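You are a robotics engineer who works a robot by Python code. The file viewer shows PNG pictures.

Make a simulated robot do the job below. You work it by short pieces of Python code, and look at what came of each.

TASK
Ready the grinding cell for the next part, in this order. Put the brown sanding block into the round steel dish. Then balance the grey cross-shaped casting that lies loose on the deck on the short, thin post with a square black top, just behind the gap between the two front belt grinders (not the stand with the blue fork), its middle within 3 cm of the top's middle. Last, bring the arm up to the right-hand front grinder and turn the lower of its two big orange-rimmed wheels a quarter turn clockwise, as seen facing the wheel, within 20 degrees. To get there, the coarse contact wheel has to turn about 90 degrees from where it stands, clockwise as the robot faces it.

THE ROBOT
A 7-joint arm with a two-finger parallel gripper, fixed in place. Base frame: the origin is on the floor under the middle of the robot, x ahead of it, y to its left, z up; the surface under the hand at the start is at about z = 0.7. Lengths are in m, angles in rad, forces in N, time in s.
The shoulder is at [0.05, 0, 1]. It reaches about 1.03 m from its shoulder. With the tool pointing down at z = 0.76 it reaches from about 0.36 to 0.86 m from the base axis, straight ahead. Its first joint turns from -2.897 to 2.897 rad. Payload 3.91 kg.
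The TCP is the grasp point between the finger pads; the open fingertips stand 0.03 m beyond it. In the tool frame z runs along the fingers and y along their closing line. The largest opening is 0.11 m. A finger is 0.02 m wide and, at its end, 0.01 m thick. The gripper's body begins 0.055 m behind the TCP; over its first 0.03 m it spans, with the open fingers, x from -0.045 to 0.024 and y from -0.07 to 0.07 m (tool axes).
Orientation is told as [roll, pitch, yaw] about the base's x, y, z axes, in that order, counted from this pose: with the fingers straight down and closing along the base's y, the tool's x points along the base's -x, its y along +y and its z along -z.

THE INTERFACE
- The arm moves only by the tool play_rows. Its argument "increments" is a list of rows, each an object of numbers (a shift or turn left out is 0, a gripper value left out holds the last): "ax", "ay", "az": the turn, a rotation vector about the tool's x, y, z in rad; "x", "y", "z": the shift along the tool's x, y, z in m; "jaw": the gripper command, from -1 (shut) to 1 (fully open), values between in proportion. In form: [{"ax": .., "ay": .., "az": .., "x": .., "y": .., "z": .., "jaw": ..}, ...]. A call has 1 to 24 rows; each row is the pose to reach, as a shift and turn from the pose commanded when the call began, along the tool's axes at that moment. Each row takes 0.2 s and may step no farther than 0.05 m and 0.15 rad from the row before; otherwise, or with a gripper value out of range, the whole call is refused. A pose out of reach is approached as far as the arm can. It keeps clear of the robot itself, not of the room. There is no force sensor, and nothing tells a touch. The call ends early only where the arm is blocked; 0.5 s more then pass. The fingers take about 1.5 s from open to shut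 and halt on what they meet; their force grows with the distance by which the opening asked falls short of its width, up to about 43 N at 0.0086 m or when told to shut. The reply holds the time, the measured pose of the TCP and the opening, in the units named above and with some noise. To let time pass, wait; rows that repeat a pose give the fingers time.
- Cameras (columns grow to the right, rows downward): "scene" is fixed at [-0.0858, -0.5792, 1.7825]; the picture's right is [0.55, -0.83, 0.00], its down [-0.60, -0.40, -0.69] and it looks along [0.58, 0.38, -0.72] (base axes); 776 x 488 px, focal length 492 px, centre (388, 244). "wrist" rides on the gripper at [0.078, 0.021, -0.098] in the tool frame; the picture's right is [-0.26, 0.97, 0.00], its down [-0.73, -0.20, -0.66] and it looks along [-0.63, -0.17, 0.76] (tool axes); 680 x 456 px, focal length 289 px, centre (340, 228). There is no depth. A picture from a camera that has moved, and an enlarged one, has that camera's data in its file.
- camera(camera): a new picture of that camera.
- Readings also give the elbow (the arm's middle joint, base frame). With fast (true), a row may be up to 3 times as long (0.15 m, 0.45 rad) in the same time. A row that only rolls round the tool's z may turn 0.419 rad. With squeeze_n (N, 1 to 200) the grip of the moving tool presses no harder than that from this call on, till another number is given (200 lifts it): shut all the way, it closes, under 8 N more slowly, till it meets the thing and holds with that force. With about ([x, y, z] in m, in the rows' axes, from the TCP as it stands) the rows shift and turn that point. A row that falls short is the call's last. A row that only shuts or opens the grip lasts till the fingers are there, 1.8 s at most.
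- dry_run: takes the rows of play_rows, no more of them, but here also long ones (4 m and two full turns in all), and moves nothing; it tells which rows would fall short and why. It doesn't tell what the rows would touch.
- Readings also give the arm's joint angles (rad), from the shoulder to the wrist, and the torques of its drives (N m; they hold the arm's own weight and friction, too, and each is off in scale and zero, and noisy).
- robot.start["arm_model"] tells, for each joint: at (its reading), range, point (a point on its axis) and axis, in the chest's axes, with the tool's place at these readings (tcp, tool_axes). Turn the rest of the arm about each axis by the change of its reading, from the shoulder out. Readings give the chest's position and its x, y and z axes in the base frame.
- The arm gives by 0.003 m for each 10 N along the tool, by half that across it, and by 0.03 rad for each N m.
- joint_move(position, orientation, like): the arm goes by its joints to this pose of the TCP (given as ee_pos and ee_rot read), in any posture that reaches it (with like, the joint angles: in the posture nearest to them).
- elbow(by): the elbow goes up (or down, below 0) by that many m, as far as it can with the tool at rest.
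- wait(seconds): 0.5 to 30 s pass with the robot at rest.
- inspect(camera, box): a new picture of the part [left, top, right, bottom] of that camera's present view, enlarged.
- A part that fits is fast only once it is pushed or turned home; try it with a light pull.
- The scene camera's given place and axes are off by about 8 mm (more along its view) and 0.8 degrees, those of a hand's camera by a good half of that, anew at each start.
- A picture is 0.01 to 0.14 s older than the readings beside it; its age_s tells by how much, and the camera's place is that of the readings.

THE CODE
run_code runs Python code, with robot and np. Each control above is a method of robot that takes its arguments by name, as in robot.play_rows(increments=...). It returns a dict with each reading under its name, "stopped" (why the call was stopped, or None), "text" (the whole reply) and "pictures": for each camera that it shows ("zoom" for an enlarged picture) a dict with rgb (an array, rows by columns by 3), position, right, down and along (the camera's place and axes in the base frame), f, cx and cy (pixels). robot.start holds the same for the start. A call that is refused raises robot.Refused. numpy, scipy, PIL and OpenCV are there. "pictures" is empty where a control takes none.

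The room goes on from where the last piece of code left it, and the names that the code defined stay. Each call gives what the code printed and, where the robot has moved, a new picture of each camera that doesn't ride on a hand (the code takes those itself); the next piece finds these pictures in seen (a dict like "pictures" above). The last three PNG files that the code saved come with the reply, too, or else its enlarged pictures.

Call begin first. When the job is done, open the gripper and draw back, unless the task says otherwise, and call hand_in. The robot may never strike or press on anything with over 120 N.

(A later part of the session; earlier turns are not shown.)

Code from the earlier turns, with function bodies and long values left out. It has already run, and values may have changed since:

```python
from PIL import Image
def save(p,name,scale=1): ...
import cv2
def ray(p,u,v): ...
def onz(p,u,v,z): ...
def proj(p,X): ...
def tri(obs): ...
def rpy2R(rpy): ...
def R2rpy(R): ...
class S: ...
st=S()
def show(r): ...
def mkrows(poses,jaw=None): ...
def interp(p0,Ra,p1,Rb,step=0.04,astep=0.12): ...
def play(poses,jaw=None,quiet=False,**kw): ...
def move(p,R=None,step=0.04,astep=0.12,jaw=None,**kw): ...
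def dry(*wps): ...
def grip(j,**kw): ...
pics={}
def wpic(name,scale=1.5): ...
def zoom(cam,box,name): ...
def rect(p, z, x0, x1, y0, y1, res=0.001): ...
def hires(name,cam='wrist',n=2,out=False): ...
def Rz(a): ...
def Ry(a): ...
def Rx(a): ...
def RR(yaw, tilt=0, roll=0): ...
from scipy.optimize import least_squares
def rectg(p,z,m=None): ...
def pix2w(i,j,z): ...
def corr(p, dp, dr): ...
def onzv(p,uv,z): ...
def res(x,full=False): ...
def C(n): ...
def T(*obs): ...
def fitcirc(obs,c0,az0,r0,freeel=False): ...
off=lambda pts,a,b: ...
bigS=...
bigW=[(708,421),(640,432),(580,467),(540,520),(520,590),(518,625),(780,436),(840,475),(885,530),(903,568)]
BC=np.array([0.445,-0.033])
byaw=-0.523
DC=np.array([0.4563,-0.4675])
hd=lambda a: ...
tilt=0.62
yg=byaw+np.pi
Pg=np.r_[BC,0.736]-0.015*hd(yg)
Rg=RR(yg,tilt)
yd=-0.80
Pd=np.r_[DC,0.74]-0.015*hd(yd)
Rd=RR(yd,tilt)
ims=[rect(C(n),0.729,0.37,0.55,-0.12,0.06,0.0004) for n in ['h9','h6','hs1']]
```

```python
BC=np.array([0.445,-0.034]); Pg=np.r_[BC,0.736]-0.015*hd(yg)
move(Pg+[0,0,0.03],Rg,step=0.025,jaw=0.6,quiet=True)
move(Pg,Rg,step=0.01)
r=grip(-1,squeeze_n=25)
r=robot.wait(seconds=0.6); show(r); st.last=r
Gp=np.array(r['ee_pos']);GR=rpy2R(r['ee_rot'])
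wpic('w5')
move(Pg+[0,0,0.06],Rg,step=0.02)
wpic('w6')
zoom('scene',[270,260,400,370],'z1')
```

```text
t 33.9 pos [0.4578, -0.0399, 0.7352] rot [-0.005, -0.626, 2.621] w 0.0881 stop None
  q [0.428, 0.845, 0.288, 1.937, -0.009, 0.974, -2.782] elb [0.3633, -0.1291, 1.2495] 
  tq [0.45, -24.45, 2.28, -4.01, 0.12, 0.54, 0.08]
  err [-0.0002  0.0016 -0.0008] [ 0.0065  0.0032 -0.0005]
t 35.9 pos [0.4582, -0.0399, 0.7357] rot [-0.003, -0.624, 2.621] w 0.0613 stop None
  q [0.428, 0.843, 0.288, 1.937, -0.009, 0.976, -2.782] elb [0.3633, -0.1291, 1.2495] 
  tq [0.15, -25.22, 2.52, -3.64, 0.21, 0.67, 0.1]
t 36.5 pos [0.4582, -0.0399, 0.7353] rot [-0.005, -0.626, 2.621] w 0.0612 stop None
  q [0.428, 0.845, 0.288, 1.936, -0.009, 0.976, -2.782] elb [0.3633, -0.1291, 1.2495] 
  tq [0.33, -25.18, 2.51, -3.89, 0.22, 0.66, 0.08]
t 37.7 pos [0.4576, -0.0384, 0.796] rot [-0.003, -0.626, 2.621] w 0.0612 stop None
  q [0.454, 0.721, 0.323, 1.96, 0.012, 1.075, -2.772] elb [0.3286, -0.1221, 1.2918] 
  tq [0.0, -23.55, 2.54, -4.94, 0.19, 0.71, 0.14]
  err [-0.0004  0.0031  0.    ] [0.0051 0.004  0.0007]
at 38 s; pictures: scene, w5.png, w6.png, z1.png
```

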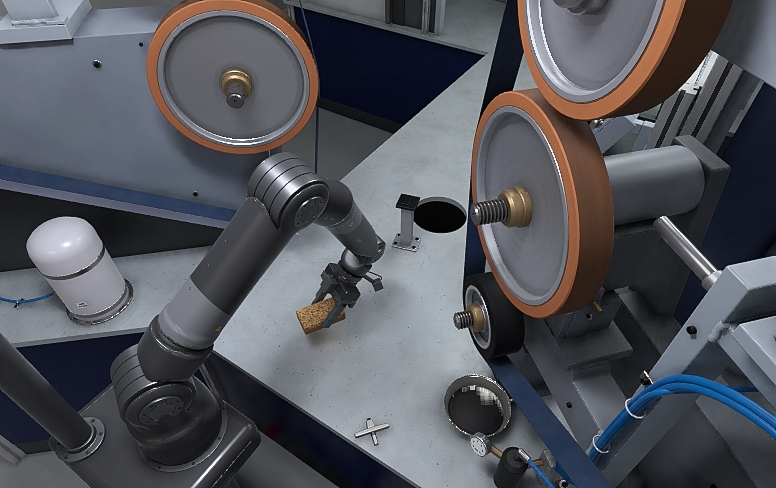

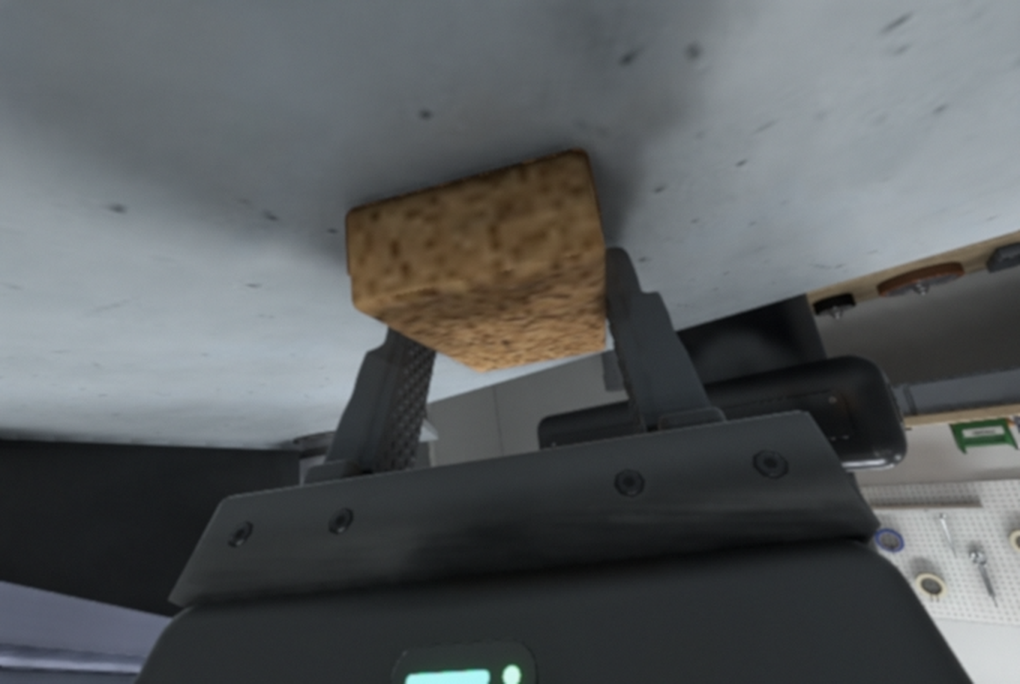

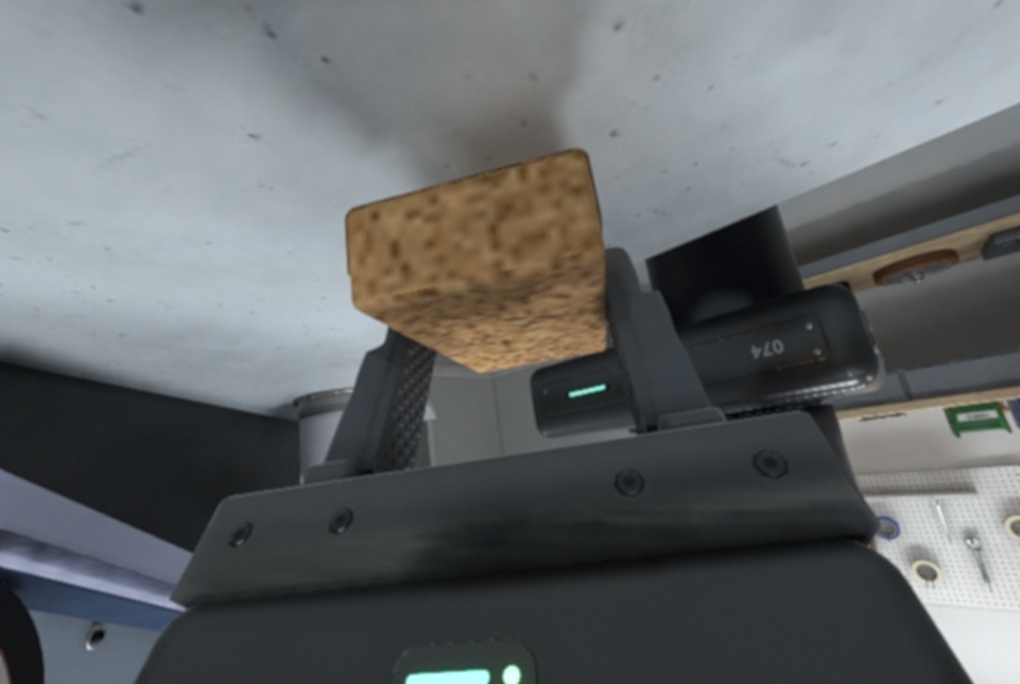

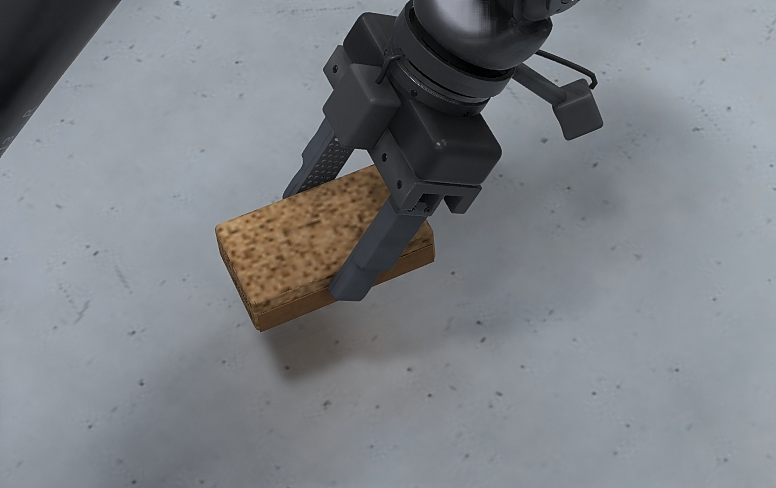

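```python
def sync():
    st.p=np.array(st.last['ee_pos']);st.R=rpy2R(st.last['ee_rot'])
boff=GR.T@(np.r_[BC,0.699]-Gp); print('block bottom centre in tool',boff)
sync()
move(Pg+[0,0,0.12],Rg,quiet=True)
move([0.45,-0.08,0.9],RR(yg,0),quiet=True)
move([0.45,-0.08,0.9],RR(1,0),quiet=True)
move([0.43,-0.18,0.88],RR(yd,0))
sync()
move(Pd-0.13*hd(yd)+[0,0,0.08],Rd)
hires('h10',out=True)
zoom('scene',[340,290,540,470],'z1')
```

```text
block bottom centre in tool [0.0096 0.0016 0.0378]
t 47.0 pos [0.4294, -0.1813, 0.8813] rot [0.002, 0.003, -0.803] w 0.0612 stop None
  q [0.103, 0.312, -0.386, 2.236, 0.204, 0.627, 0.166] elb [0.2077, -0.0351, 1.3874] 
  tq [0.0, -16.84, -1.58, -6.35, -0.06, -0.13, 0.14]
  err [-0.0006 -0.0013  0.0013] [ 0.0035  0.0007 -0.003 ]
t 48.7 pos [0.3556, -0.3666, 0.8204] rot [-0.002, -0.628, -0.798] w 0.0612 stop None
  q [1.054, 0.449, 0.171, 2.436, 0.007, -0.36, -0.131] elb [0.1639, -0.1845, 1.3619] 
  tq [0.18, -18.67, 0.7, -4.27, -0.04, -0.88, 0.01]
  err [ 0.0003 -0.0031  0.0004] [-0.0069 -0.0044  0.0008]
at 49 s; pictures: scene, h10.png, z1.png
```

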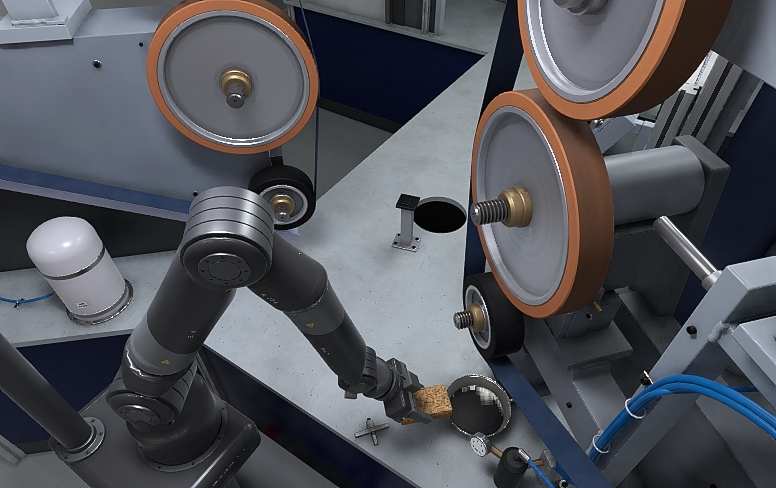

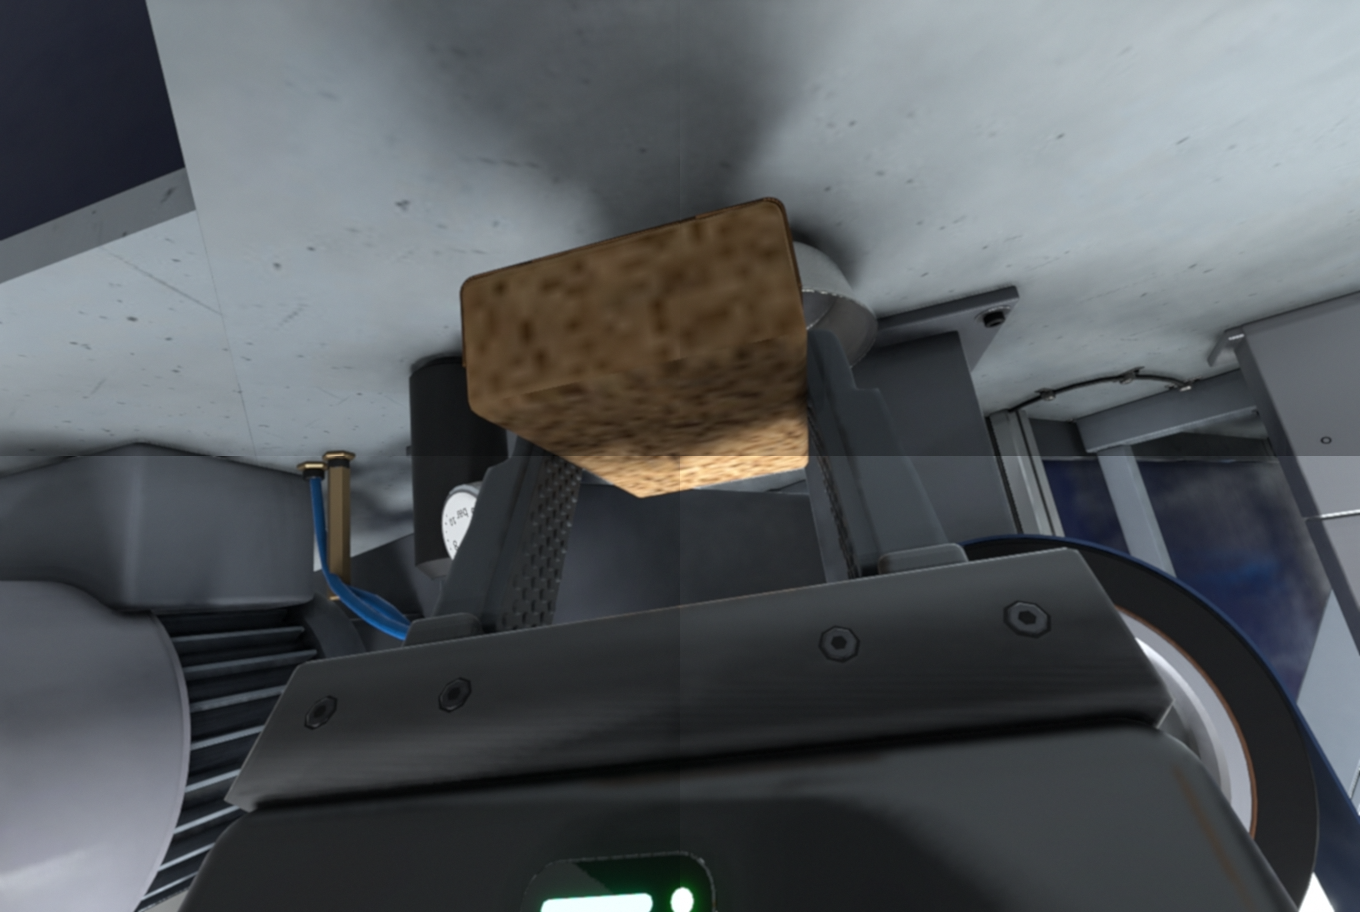

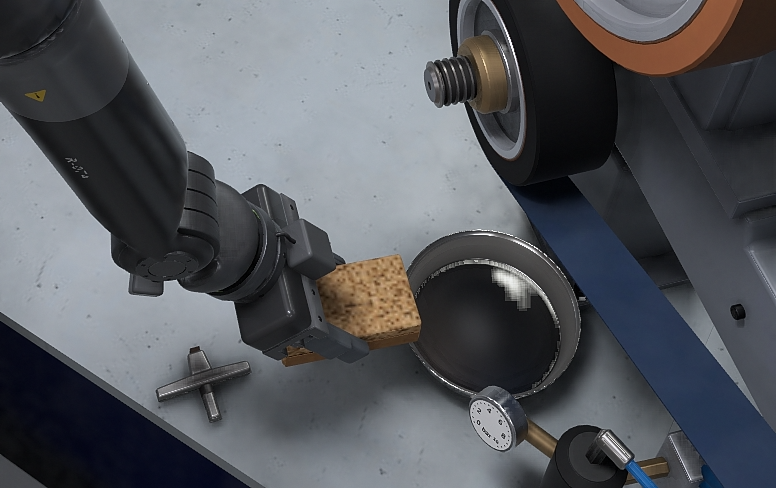

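```python
boff[1]=0.0003
def tcp_for(X,R,off): return np.array(X)-R@off
sync()
P1=tcp_for(np.r_[DC,0.758],Rd,boff)
move(P1,Rd,step=0.02)
sync(); move(P1,Rd)
z=zoom('scene',[410,320,540,450],'z1')
def overlay(name,pts,out=None,col=(0,255,0)):
    p=C(name); im=np.ascontiguousarray(p['rgb']).copy()
    for X in pts:
        u,v=proj(p,X); cv2.circle(im,(int(round(u)),int(round(v))),2,col,-1)
    Image.fromarray(im).save((out or name)+'.png')
def blockpts(r):
    pm=np.array(r['ee_pos']);Rm=rpy2R(r['ee_rot']);c=pm+Rm@boff;Rb=Rm@GR.T@Rz(yg)
    return [c+Rb@[a*0.0535,b*0.031,h] for a in(-1,1) for b in (-1,1) for h in (0,0.03)]
circ=lambda c,r,z:[np.r_[c+r*np.array([np.cos(a),np.sin(a)]),z] for a in np.linspace(0,2*np.pi,24)]
overlay('z1',blockpts(st.last)+circ(DC,0.074,0.7425)+circ(DC,0.0625,0.702))
wpic('w7')
```

```text
t 50.7 pos [0.4459, -0.4549, 0.7921] rot [-0.001, -0.62, -0.8] w 0.0612 stop None
  q [0.955, 0.658, 0.105, 2.072, 0.058, -0.202, -0.154] elb [0.2217, -0.2316, 1.3071] 
  tq [0.79, -24.89, 1.02, -5.34, -0.11, -0.85, 0.1]
  err [-0.0003  0.0026 -0.0023] [-0.0006  0.0006 -0.0006]
t 51.1 pos [0.4465, -0.4584, 0.7952] rot [-0.001, -0.62, -0.8] w 0.0612 stop None
  q [0.958, 0.654, 0.106, 2.066, 0.056, -0.194, -0.154] elb [0.2162, -0.2305, 1.3074] 
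  tq [-0.01, -24.36, 0.47, -5.61, 0.05, -0.7, 0.06]
  err [ 0.0003 -0.0009  0.0008] [-0.0006  0.0006 -0.0006]
at 51 s; pictures: scene, z1.png, w7.png
```

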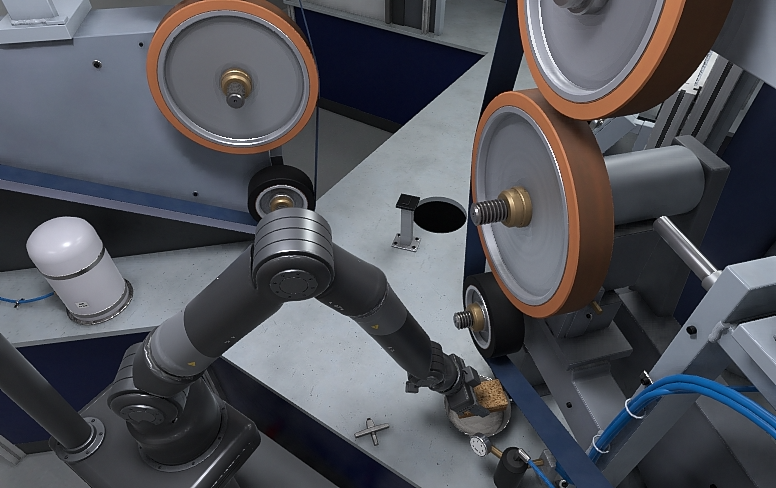

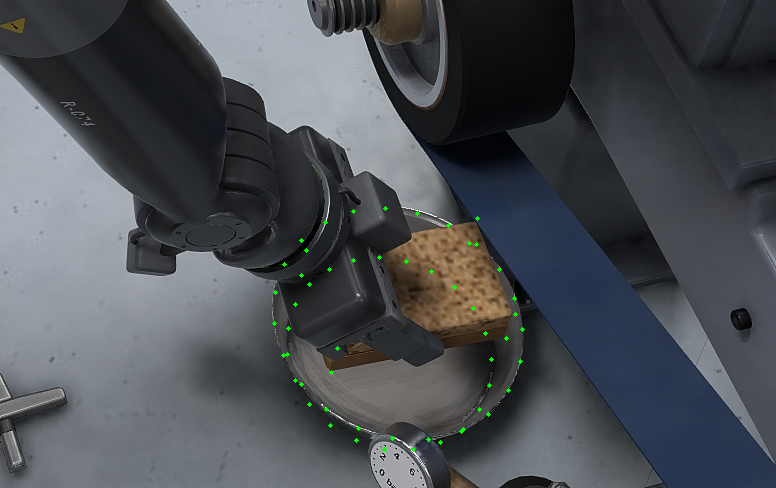

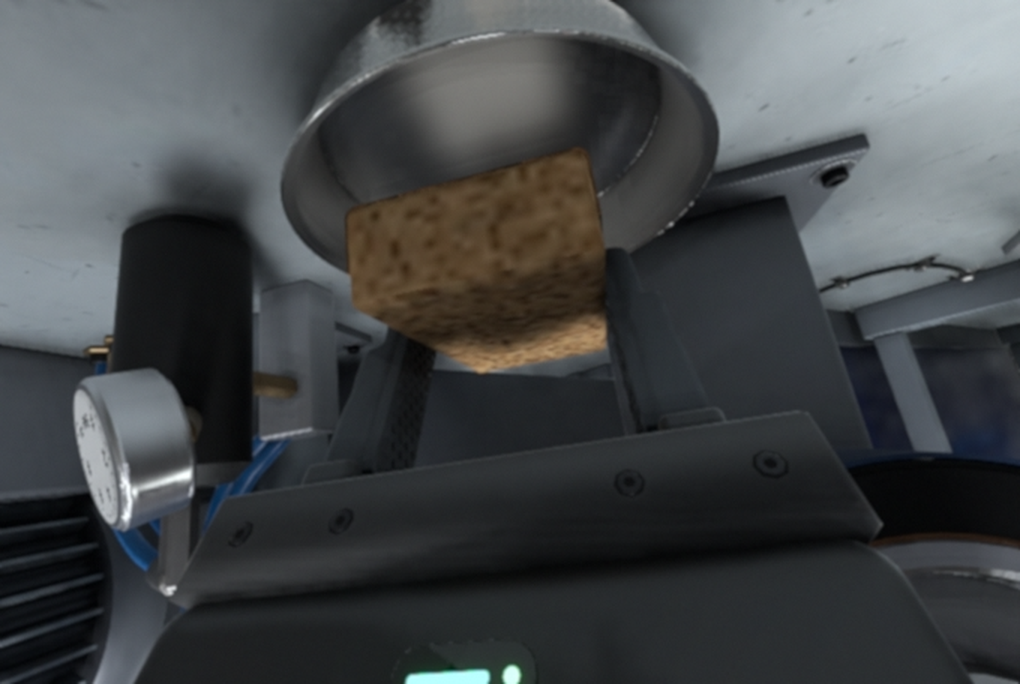

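```python
rimw=[(u/1.5,v/1.5) for u,v in [(281,190),(298,135),(340,88),(400,54),(470,35),(540,29),(600,37),(660,58),(700,93),(719,135),(713,175),(690,211),(650,243),(300,239),(345,273)]]
rims=off([(177,610),(190,560),(235,514),(290,499),(350,510),(405,548),(437,595),(444,635),(432,685),(395,728),(255,737),(205,698),(182,650)],1600,1000)
rim3=[(545,328),(560,300),(600,275),(660,263),(720,270),(760,293),(772,318),(755,350),(700,379),(650,386),(590,378),(555,355)]
def f(x):
    o=[]
    for n,pts in [('w7',rimw),('hs1',rims),('h3',rim3)]:
        P=onzv(C(n),np.array(pts,float),x[2]); o+=list(np.linalg.norm(P[:,:2]-x[:2],axis=1)-x[3])
    return np.array(o)
s=least_squares(f,[*DC,0.742,0.074]);print(s.x,s.fun)
# block's near lower corners in wrist view
pm=np.array(st.last['ee_pos']);Rm=rpy2R(st.last['ee_rot'])
for X in blockpts(st.last): print(X,proj(C('w7'),X)*1.5)
```

```text
[ 0.4574 -0.4667  0.7418  0.0751] [-0.0009 -0.0007  0.0001  0.0003 -0.0001 -0.0003 -0.0009 -0.0011 -0.0015
 -0.0005  0.0007  0.0021  0.0022 -0.001  -0.0006 -0.0008 -0.0018 -0.0013
 -0.0003  0.     -0.0002  0.0008 -0.     -0.0011 -0.0008  0.0033  0.0034
  0.0006  0.0006  0.0024  0.0029  0.001  -0.0017 -0.0025 -0.0001  0.0018
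  0.0024 -0.0009 -0.0029 -0.0026]
[ 0.397  -0.4516  0.759 ] [347.9881 209.7583]
[ 0.3971 -0.4518  0.789 ] [354.1734 318.1439]
[ 0.4415 -0.4084  0.7592] [583.8056 147.4145]
[ 0.4416 -0.4086  0.7892] [608.5756 263.2653]
[ 0.4716 -0.5284  0.7584] [470.1486 317.3773]
[ 0.4716 -0.5286  0.7884] [477.5521 376.4031]
[ 0.5161 -0.4852  0.7586] [594.8634 291.7467]
[ 0.5161 -0.4854  0.7886] [607.243  353.0429]
at 51 s; pictures: none, as the robot has not moved
```

```python
DC=np.array([0.4574,-0.4667])
sync()
move(tcp_for(np.r_[DC,0.722],Rd,boff),Rd,step=0.01)
sync()
move(tcp_for(np.r_[DC,0.704],Rd,boff),Rd,step=0.005)
print('bottom at',np.array(st.last['ee_pos'])+rpy2R(st.last['ee_rot'])@boff)
zoom('scene',[410,320,540,450],'z1'); wpic('w7')
```

```text
t 52.3 pos [0.4482, -0.4561, 0.7601] rot [-0.002, -0.623, -0.8] w 0.0612 stop None
  q [0.953, 0.731, 0.103, 2.056, 0.051, -0.264, -0.152] elb [0.2327, -0.2498, 1.2872] 
  tq [1.42, -23.72, -0.18, -2.87, 0.09, -0.06, 0.14]
  err [0.0009 0.0006 0.0017] [-0.0033 -0.0009 -0.0012]
!! STOP/short time: 53.5
ee_pos: [0.4484, -0.4565, 0.7527]
ee_rot: [-0.001, -0.635, -0.796]
width: 0.0619
joint angles: [0.962, 0.749, 0.112, 2.054, 0.038, -0.29, -0.148]
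joint torques: [2.45, -3.48, -2.42, 4.85, 0.34, 3.39, 0.07]
elbow: [0.2341, -0.2564, 1.2838]
joints allow a turn about the tool's z of: [5.236, -5.061]
chest position: [-0.0004, 0.0015, 1.0003]
chest axes: [[1.0, -0.0002, 0.0005], [0.0002, 1.0, -0.0006], [-0.0005, 0.0006, 1.0]]
bottom at [ 0.4589 -0.4668  0.7165]
at 54 s; pictures: scene, z1.png, w7.png
```

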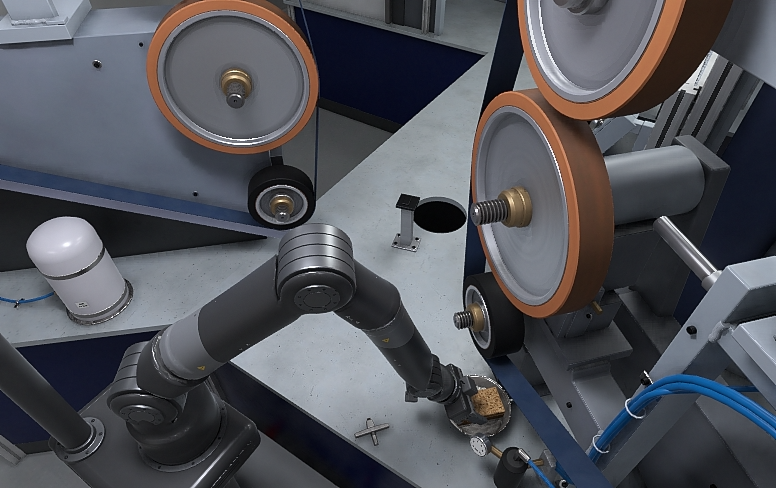

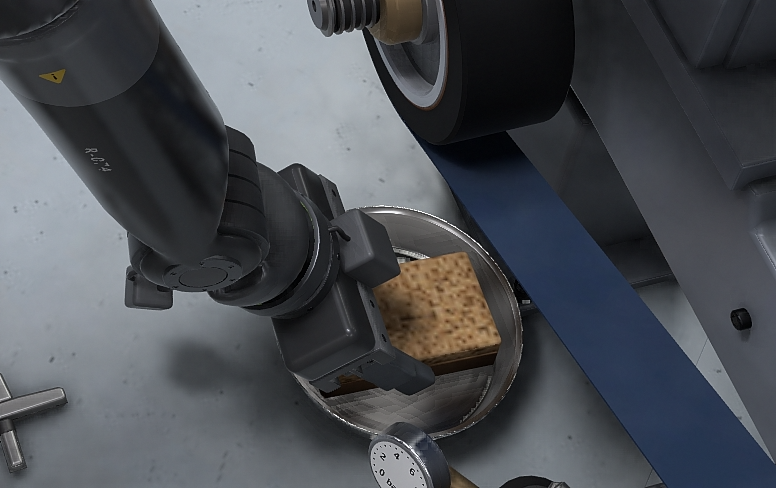

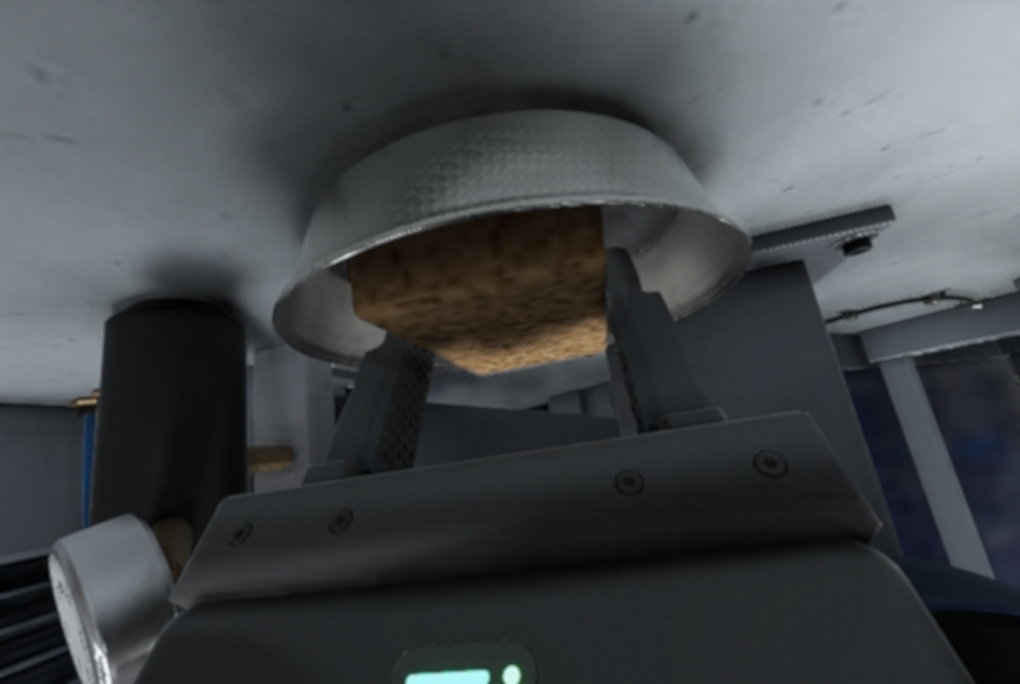

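```python
move(st.p+[0,0,0.012],st.R,step=0.006)
print('bottom at',np.array(st.last['ee_pos'])+rpy2R(st.last['ee_rot'])@boff)
fl=[('h3',[(620,344),(660,345),(700,335),(730,315),(745,292)]),('h2',[(617,530),(640,553),(680,565),(720,565),(760,552),(790,525),(795,500)]),('hs1',off([(280,543),(350,557),(395,598),(414,650),(405,700),(195,640),(215,575)],1600,1000)),('h1',[(740,553),(780,560),(820,556),(855,537),(873,510)])]
def f(x):
    o=[]
    for n,pts in fl:
        P=onzv(C(n),np.array(pts,float),x[2]); o+=list(np.linalg.norm(P[:,:2]-x[:2],axis=1)-x[3])
    return np.array(o)
s=least_squares(f,[*DC,0.705,0.062]);print(s.x,s.fun)
zoom('scene',[430,350,530,450],'z1'); hires('h11',out=True)
```

```text
!! STOP/short time: 54.4
ee_pos: [0.4484, -0.4567, 0.7527]
ee_rot: [0.005, -0.629, -0.8]
width: 0.0615
joint angles: [0.967, 0.747, 0.115, 2.053, 0.035, -0.283, -0.147]
joint torques: [2.15, -20.88, -0.46, -1.9, 0.03, 0.56, 0.04]
elbow: [0.2321, -0.2569, 1.2813]
joints allow a turn about the tool's z of: [5.236, -5.061]
chest position: [-0.0001, 0.0011, 1.0003]
chest axes: [[1.0, -0.0002, 0.0], [0.0002, 1.0, 0.0], [0.0, 0.0, 1.0]]
bottom at [ 0.4588 -0.4668  0.7165]
[ 0.4567 -0.4675  0.7119  0.0644] [-0.0023 -0.0005  0.0009 -0.0002 -0.0004  0.0019  0.0027  0.0002 -0.
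  0.0008  0.0026  0.0018 -0.0004  0.0003 -0.0003 -0.0011 -0.0017 -0.0025
 -0.0011  0.0033 -0.0024 -0.0013 -0.0008  0.0005]
at 54 s; pictures: scene, z1.png, h11.png
```

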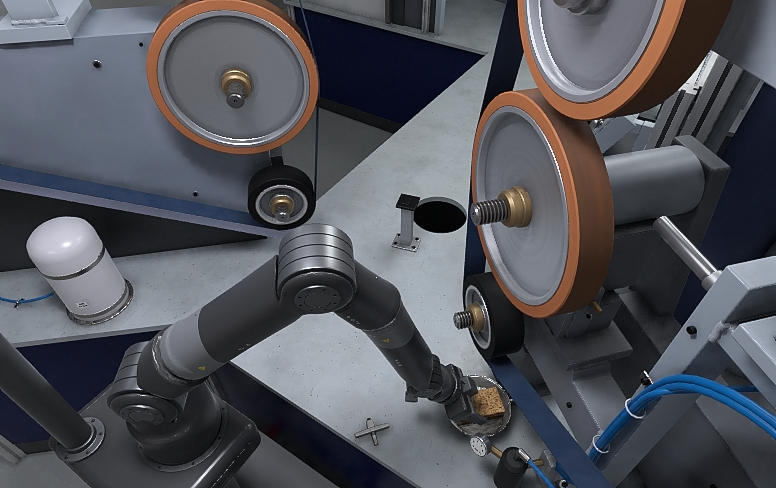

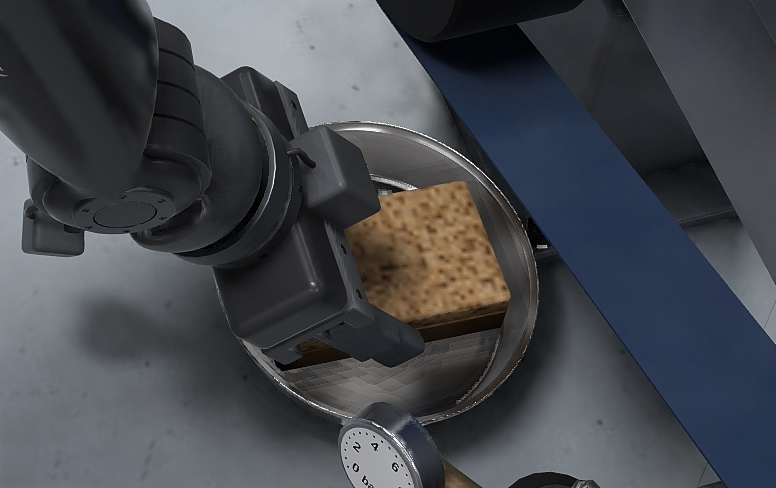

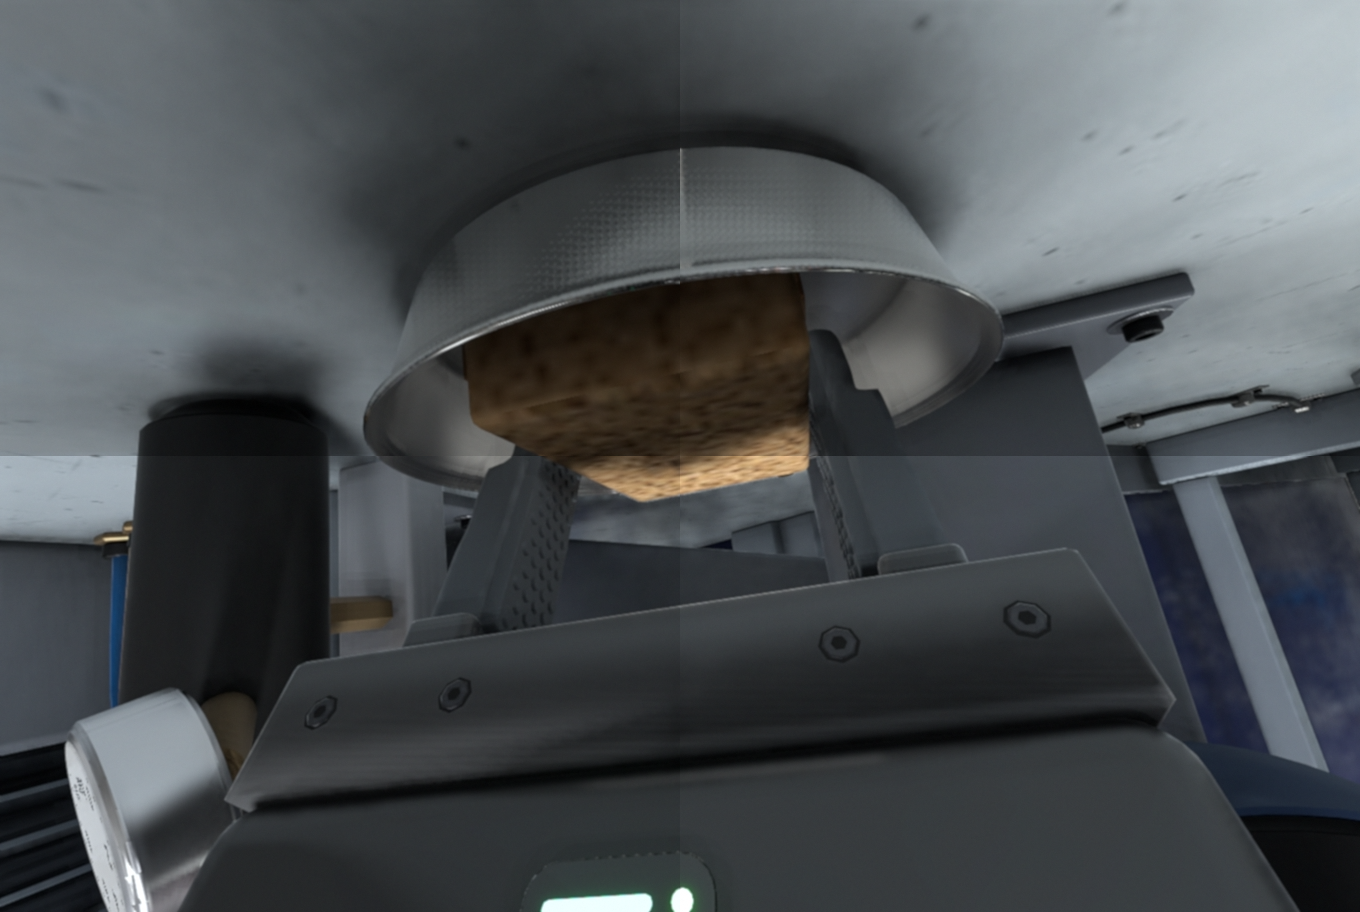

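```python
grip(0.32)
r=robot.wait(seconds=0.6); st.last=r; show(r)
sync()
move(st.p+[0,0,0.02]-0.005*hd(yd),st.R,step=0.007)
move(st.p+[0,0,0.035]-0.025*hd(yd),st.R,step=0.015)
wpic('w7')
move([0.36,-0.33,0.87],RR(yd,0.4),step=0.03)
hires('h12',out=True)
zoom('scene',[430,350,530,450],'z1')
```

```text
t 55.2 pos [0.4474, -0.4567, 0.7506] rot [0.002, -0.616, -0.796] w 0.0723 stop None
  q [0.963, 0.749, 0.11, 2.049, 0.038, -0.265, -0.148] elb [0.2306, -0.2559, 1.2822] 
  tq [0.2, -24.95, 1.15, -4.52, -0.08, -0.83, 0.07]
t 55.8 pos [0.4473, -0.4567, 0.7507] rot [0.002, -0.616, -0.796] w 0.0723 stop None
  q [0.962, 0.749, 0.108, 2.049, 0.038, -0.265, -0.148] elb [0.2306, -0.2559, 1.2822] 
  tq [0.23, -25.35, 0.76, -4.48, -0.05, -0.75, 0.08]
t 56.8 pos [0.4428, -0.4529, 0.7718] rot [0.002, -0.616, -0.796] w 0.0723 stop None
  q [0.965, 0.696, 0.112, 2.073, 0.038, -0.237, -0.145] elb [0.2243, -0.243, 1.2984] 
  tq [0.75, -24.57, 0.92, -5.06, -0.15, -0.69, 0.13]
  err [-0.001   0.0002  0.0011] [0. 0. 0.]
t 57.7 pos [0.4261, -0.436, 0.8061] rot [0.002, -0.616, -0.796] w 0.0723 stop None
  q [0.981, 0.593, 0.122, 2.154, 0.031, -0.213, -0.138] elb [0.2032, -0.2186, 1.3243] 
  tq [-0.22, -21.98, 0.56, -5.52, 0.07, -0.66, 0.12]
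  err [-0.0003 -0.0008  0.0004] [0. 0. 0.]
t 59.2 pos [0.3589, -0.3306, 0.8718] rot [0.003, -0.403, -0.803] w 0.0723 stop None
  q [0.829, 0.269, 0.009, 2.384, 0.087, 0.087, -0.105] elb [0.1514, -0.1082, 1.3941] 
  tq [0.47, -15.58, 0.1, -5.46, 0.0, -0.53, 0.07]
  err [-0.0011 -0.0006  0.0018] [-0.0002 -0.0041 -0.0018]
at 59 s; pictures: scene, w7.png, h12.png, z1.png
```

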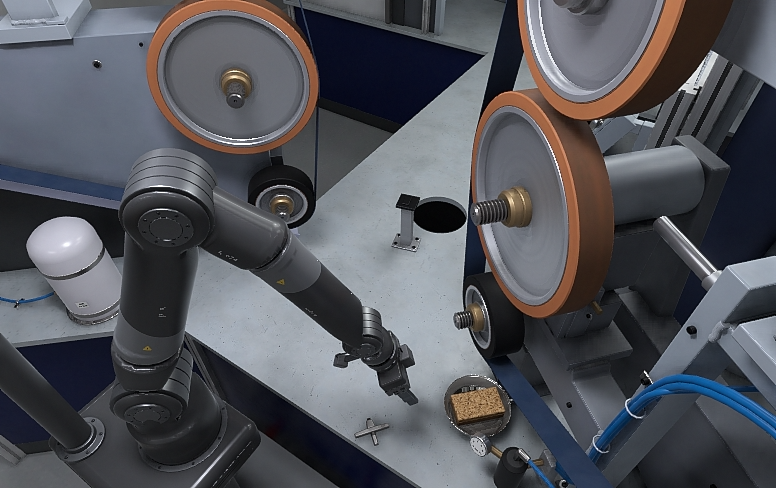

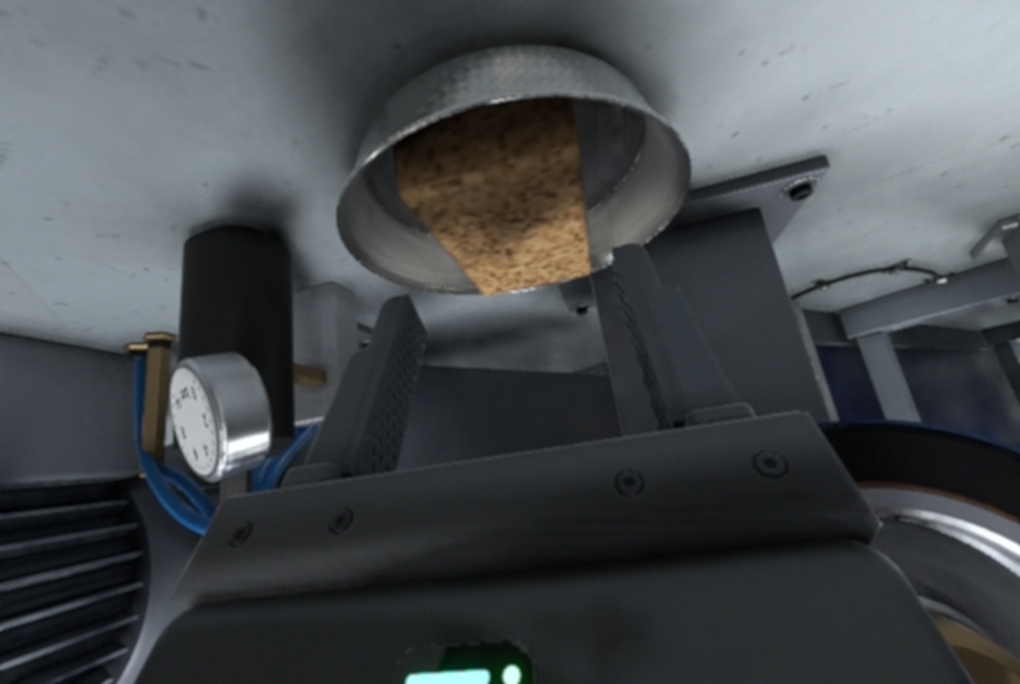

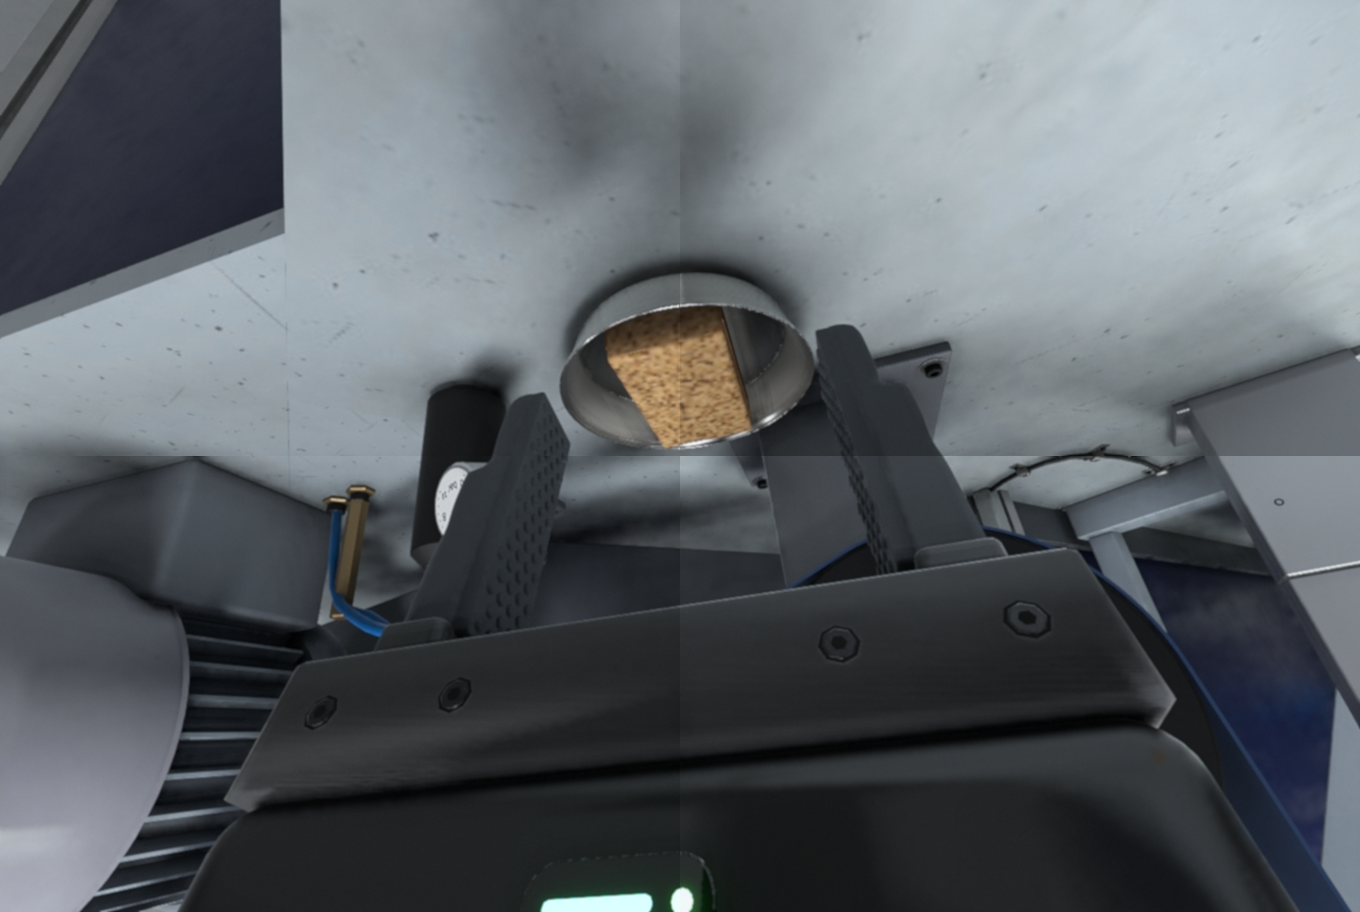

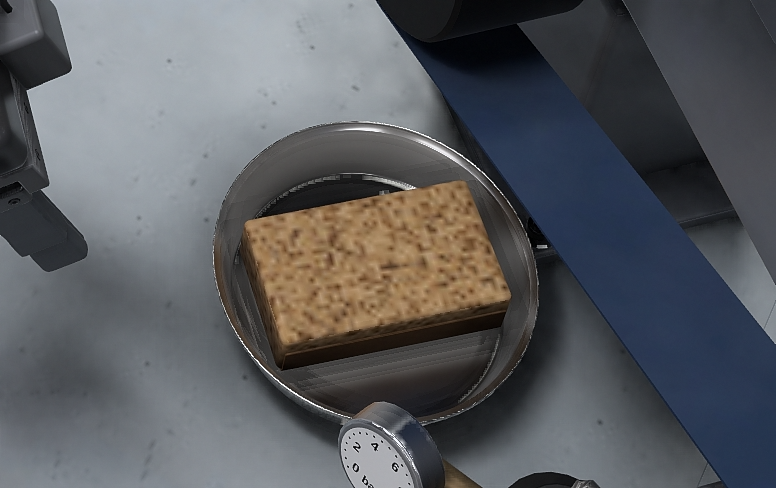

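```python
sync()
XC=np.array([0.297,-0.295])
move([0.33,-0.28,0.82],RR(-0.65,0),jaw=1.0)
hires('h13',out=True)
def zoomat(X,name,half=40,cam='wrist'):
    p=robot.camera(camera=cam)['pictures'][cam]; u,v=proj(C(p),X)
    W,H=(680,456) if cam=='wrist' else (776,488)
    hw=half*W/H
    u=min(max(u,hw),W-hw);v=min(max(v,half),H-half)
    return zoom(cam,[u-hw,v-half,u+hw,v+half],name)
zoomat(np.r_[XC,0.705],'zx1',70)
zoomat(np.r_[XC,0.705],'zx0',40,'scene')
ims=[rect(C(n),0.709,0.24,0.36,-0.355,-0.235,0.00025) for n in ['h13','h2','h1','h6','hs1','zx1']]
Image.fromarray(np.vstack([np.hstack(ims[:3]),np.hstack(ims[3:])])).save('r2.png')
```

```text
t 60.4 pos [0.3313, -0.2797, 0.818] rot [-0.001, 0.004, -0.649] w 0.1099 stop None
  q [0.768, 0.394, -0.016, 2.327, 0.01, 0.426, -0.143] elb [0.192, -0.1387, 1.371] 
  tq [0.51, -17.73, 0.43, -5.28, 0.07, 0.04, 0.06]
  err [ 0.0013  0.0003 -0.002 ] [0.0016 0.0038 0.001 ]
at 60 s; pictures: scene, zx1.png, zx0.png, r2.png
```

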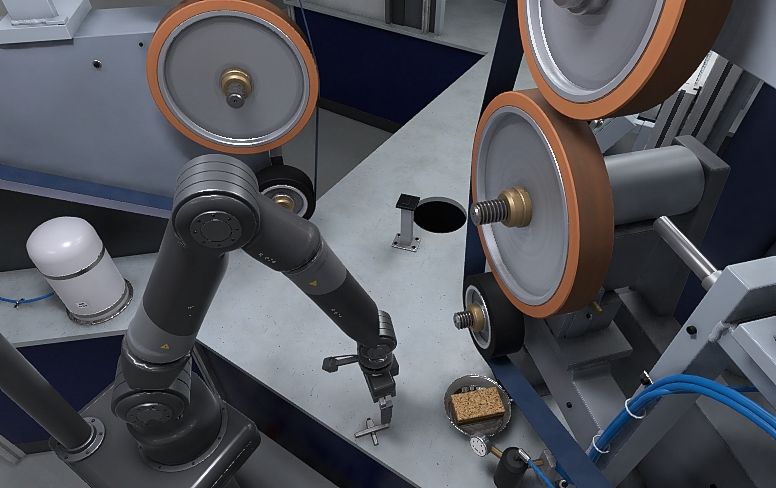

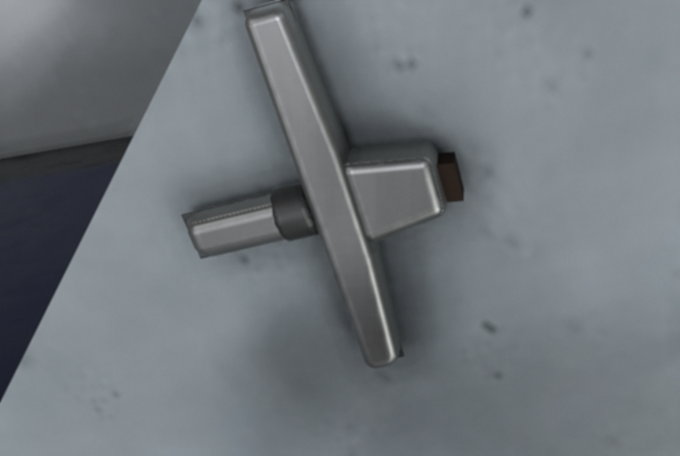

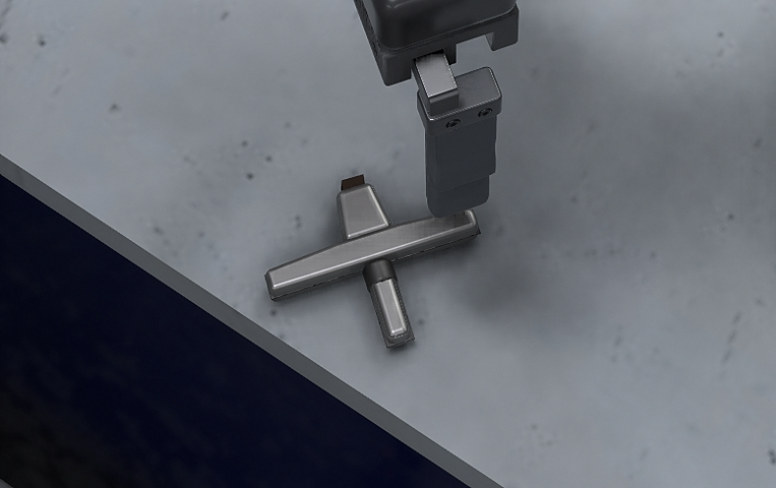

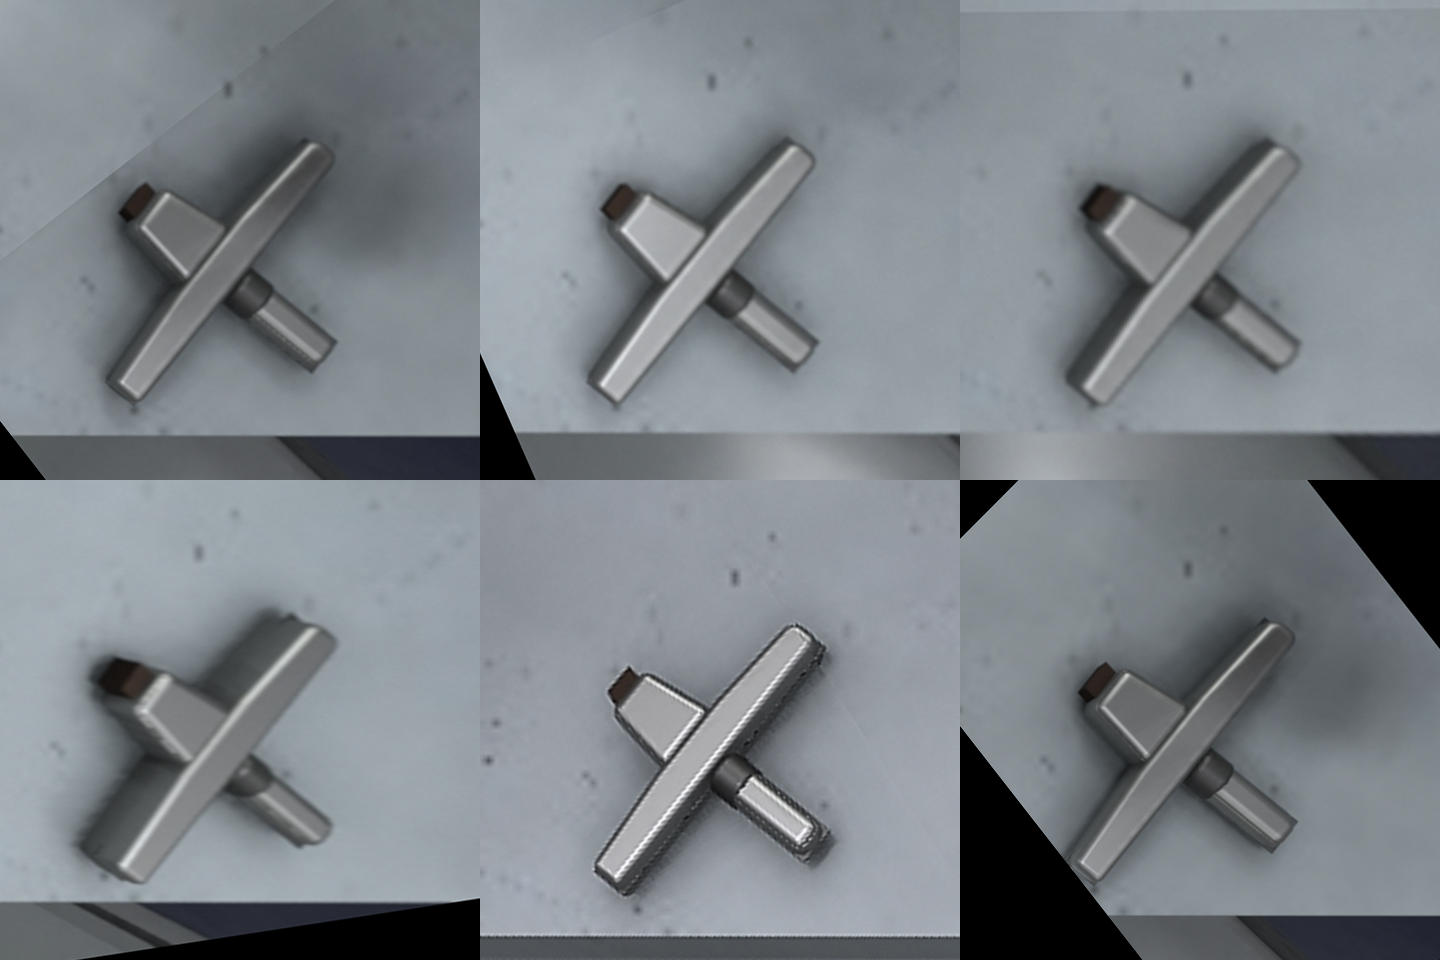

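```python
Image.fromarray(pics['hs1']['rgb'][0:1000,500:1400]).save('c1.png')
lb=fitcirc([('s0',[(232,12),(270,21),(298,48),(309,82),(298,118),(268,141),(235,144),(195,130),(167,100),(158,68),(170,35),(200,16)])]+[('w1',[(u/1.5,v/1.5) for u,v in [(1020,339),(960,368),(915,410),(893,450),(886,490)]])],[0.6,0.25,1.25],-2.3,0.157)
n=np.array([np.cos(lb[3]),np.sin(lb[3]),0]);t=np.array([-n[1],n[0],0]);print(lb[:3]+0.185*t,lb[:3]-0.185*t)
PT=np.array([0.8485,-0.043,0.87])
for tl in (0,0.15):
    dry(([0.45,-0.1,0.95],RR(0,0)),(PT+[0,0,0.07],RR(0,tl)),(PT+[0,0,0.032],RR(0,tl)))
```

```text
[ 0.5679  0.2347  1.2692 -2.4229  0.1562  0.    ] -138.82460036121694 0.006487511337680385 0.003360853600083503
[0.6897 0.0955 1.2692] [0.4461 0.374  1.2692]
every row is in reach
every row is in reach
at 60 s; pictures: scene, c1.png
```

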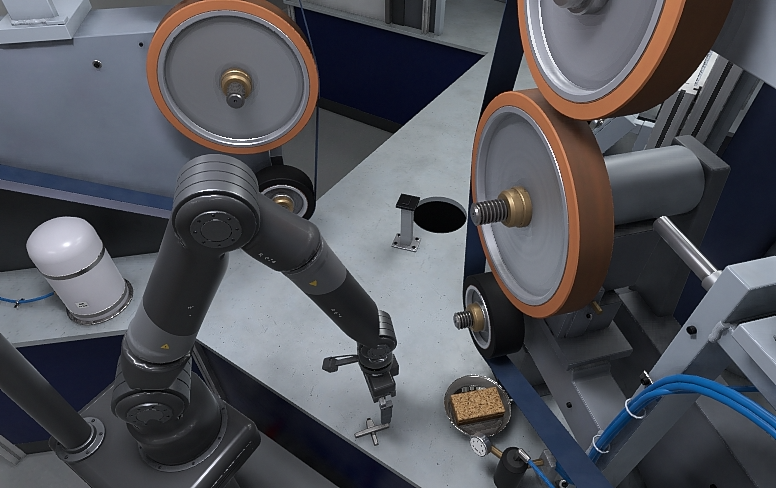

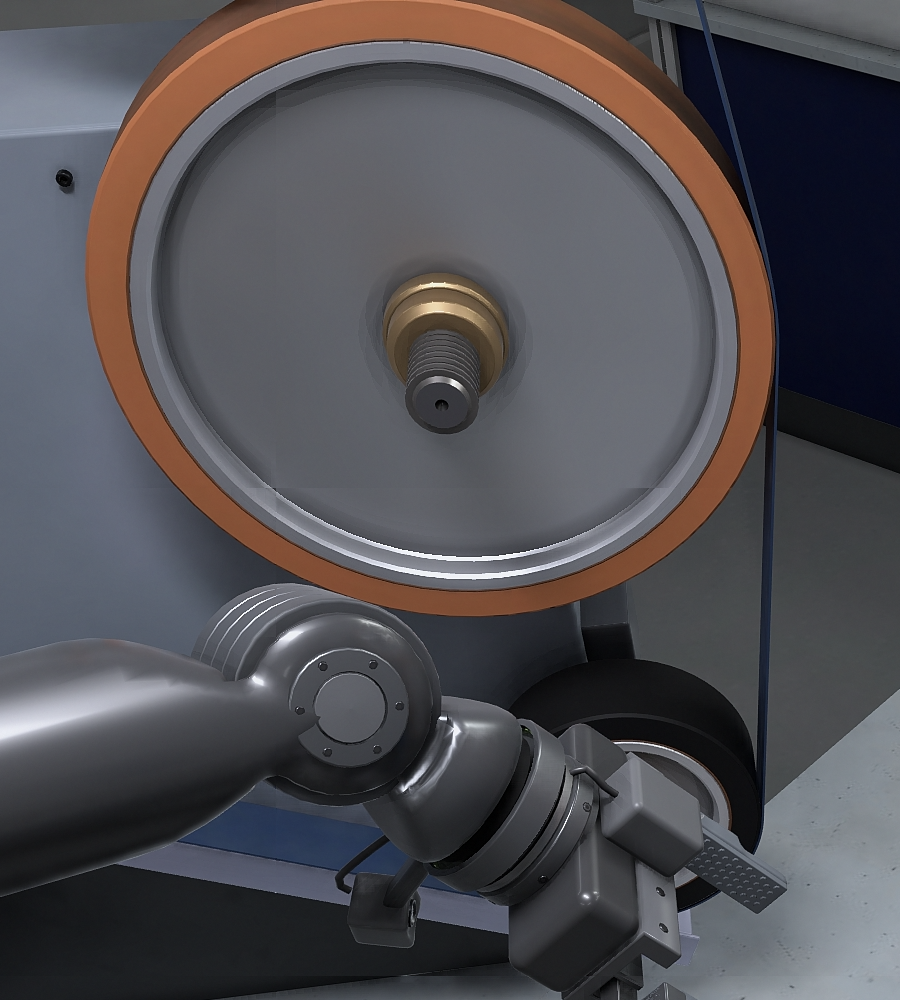

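```python
sync()
move([0.42,-0.15,0.93],RR(-0.1,0),quiet=True)
move([0.62,-0.08,0.96],RR(0,0.2))
hires('h14')
zoomat(PT,'zp1',38)
move([0.79,-0.06,0.96],RR(0,0.1),step=0.03)
hires('h15',out=True)
zoomat(PT,'zp2',70)
zoomat(PT,'zp0',40,'scene')
ims=[rect(C(n),0.870,0.80,0.90,-0.093,0.007,0.0002) for n in ['zp1','zp2','hs1']]
Image.fromarray(np.clip((np.hstack(ims)/255.)**0.6*255,0,255).astype(np.uint8)).save('r2.png')
save(pics['zp1'],'zp1.png');save(pics['zp2'],'zp2.png')
```

```text
t 63.7 pos [0.6218, -0.0802, 0.9612] rot [-0.003, -0.201, -0.004] w 0.1099 stop None
  q [0.33, 0.394, 0.223, 1.834, -0.091, 0.724, -0.068] elb [0.24, -0.0565, 1.3722] 
  tq [0.49, -21.11, 0.94, -8.56, -0.02, -0.31, 0.13]
  err [ 0.0018 -0.0002  0.0012] [-0.0029 -0.001  -0.0046]
t 65.4 pos [0.7896, -0.0608, 0.9592] rot [0.002, -0.097, -0.004] w 0.1099 stop None
  q [0.182, 0.817, 0.185, 1.101, -0.141, 1.138, -0.003] elb [0.3809, -0.0519, 1.2586] 
  tq [0.48, -31.93, 1.55, -9.38, -0.02, -0.17, 0.07]
  err [-0.0004 -0.0008 -0.0008] [ 0.002   0.003  -0.0038]
at 65 s; pictures: scene, r2.png, zp1.png, zp2.png
```

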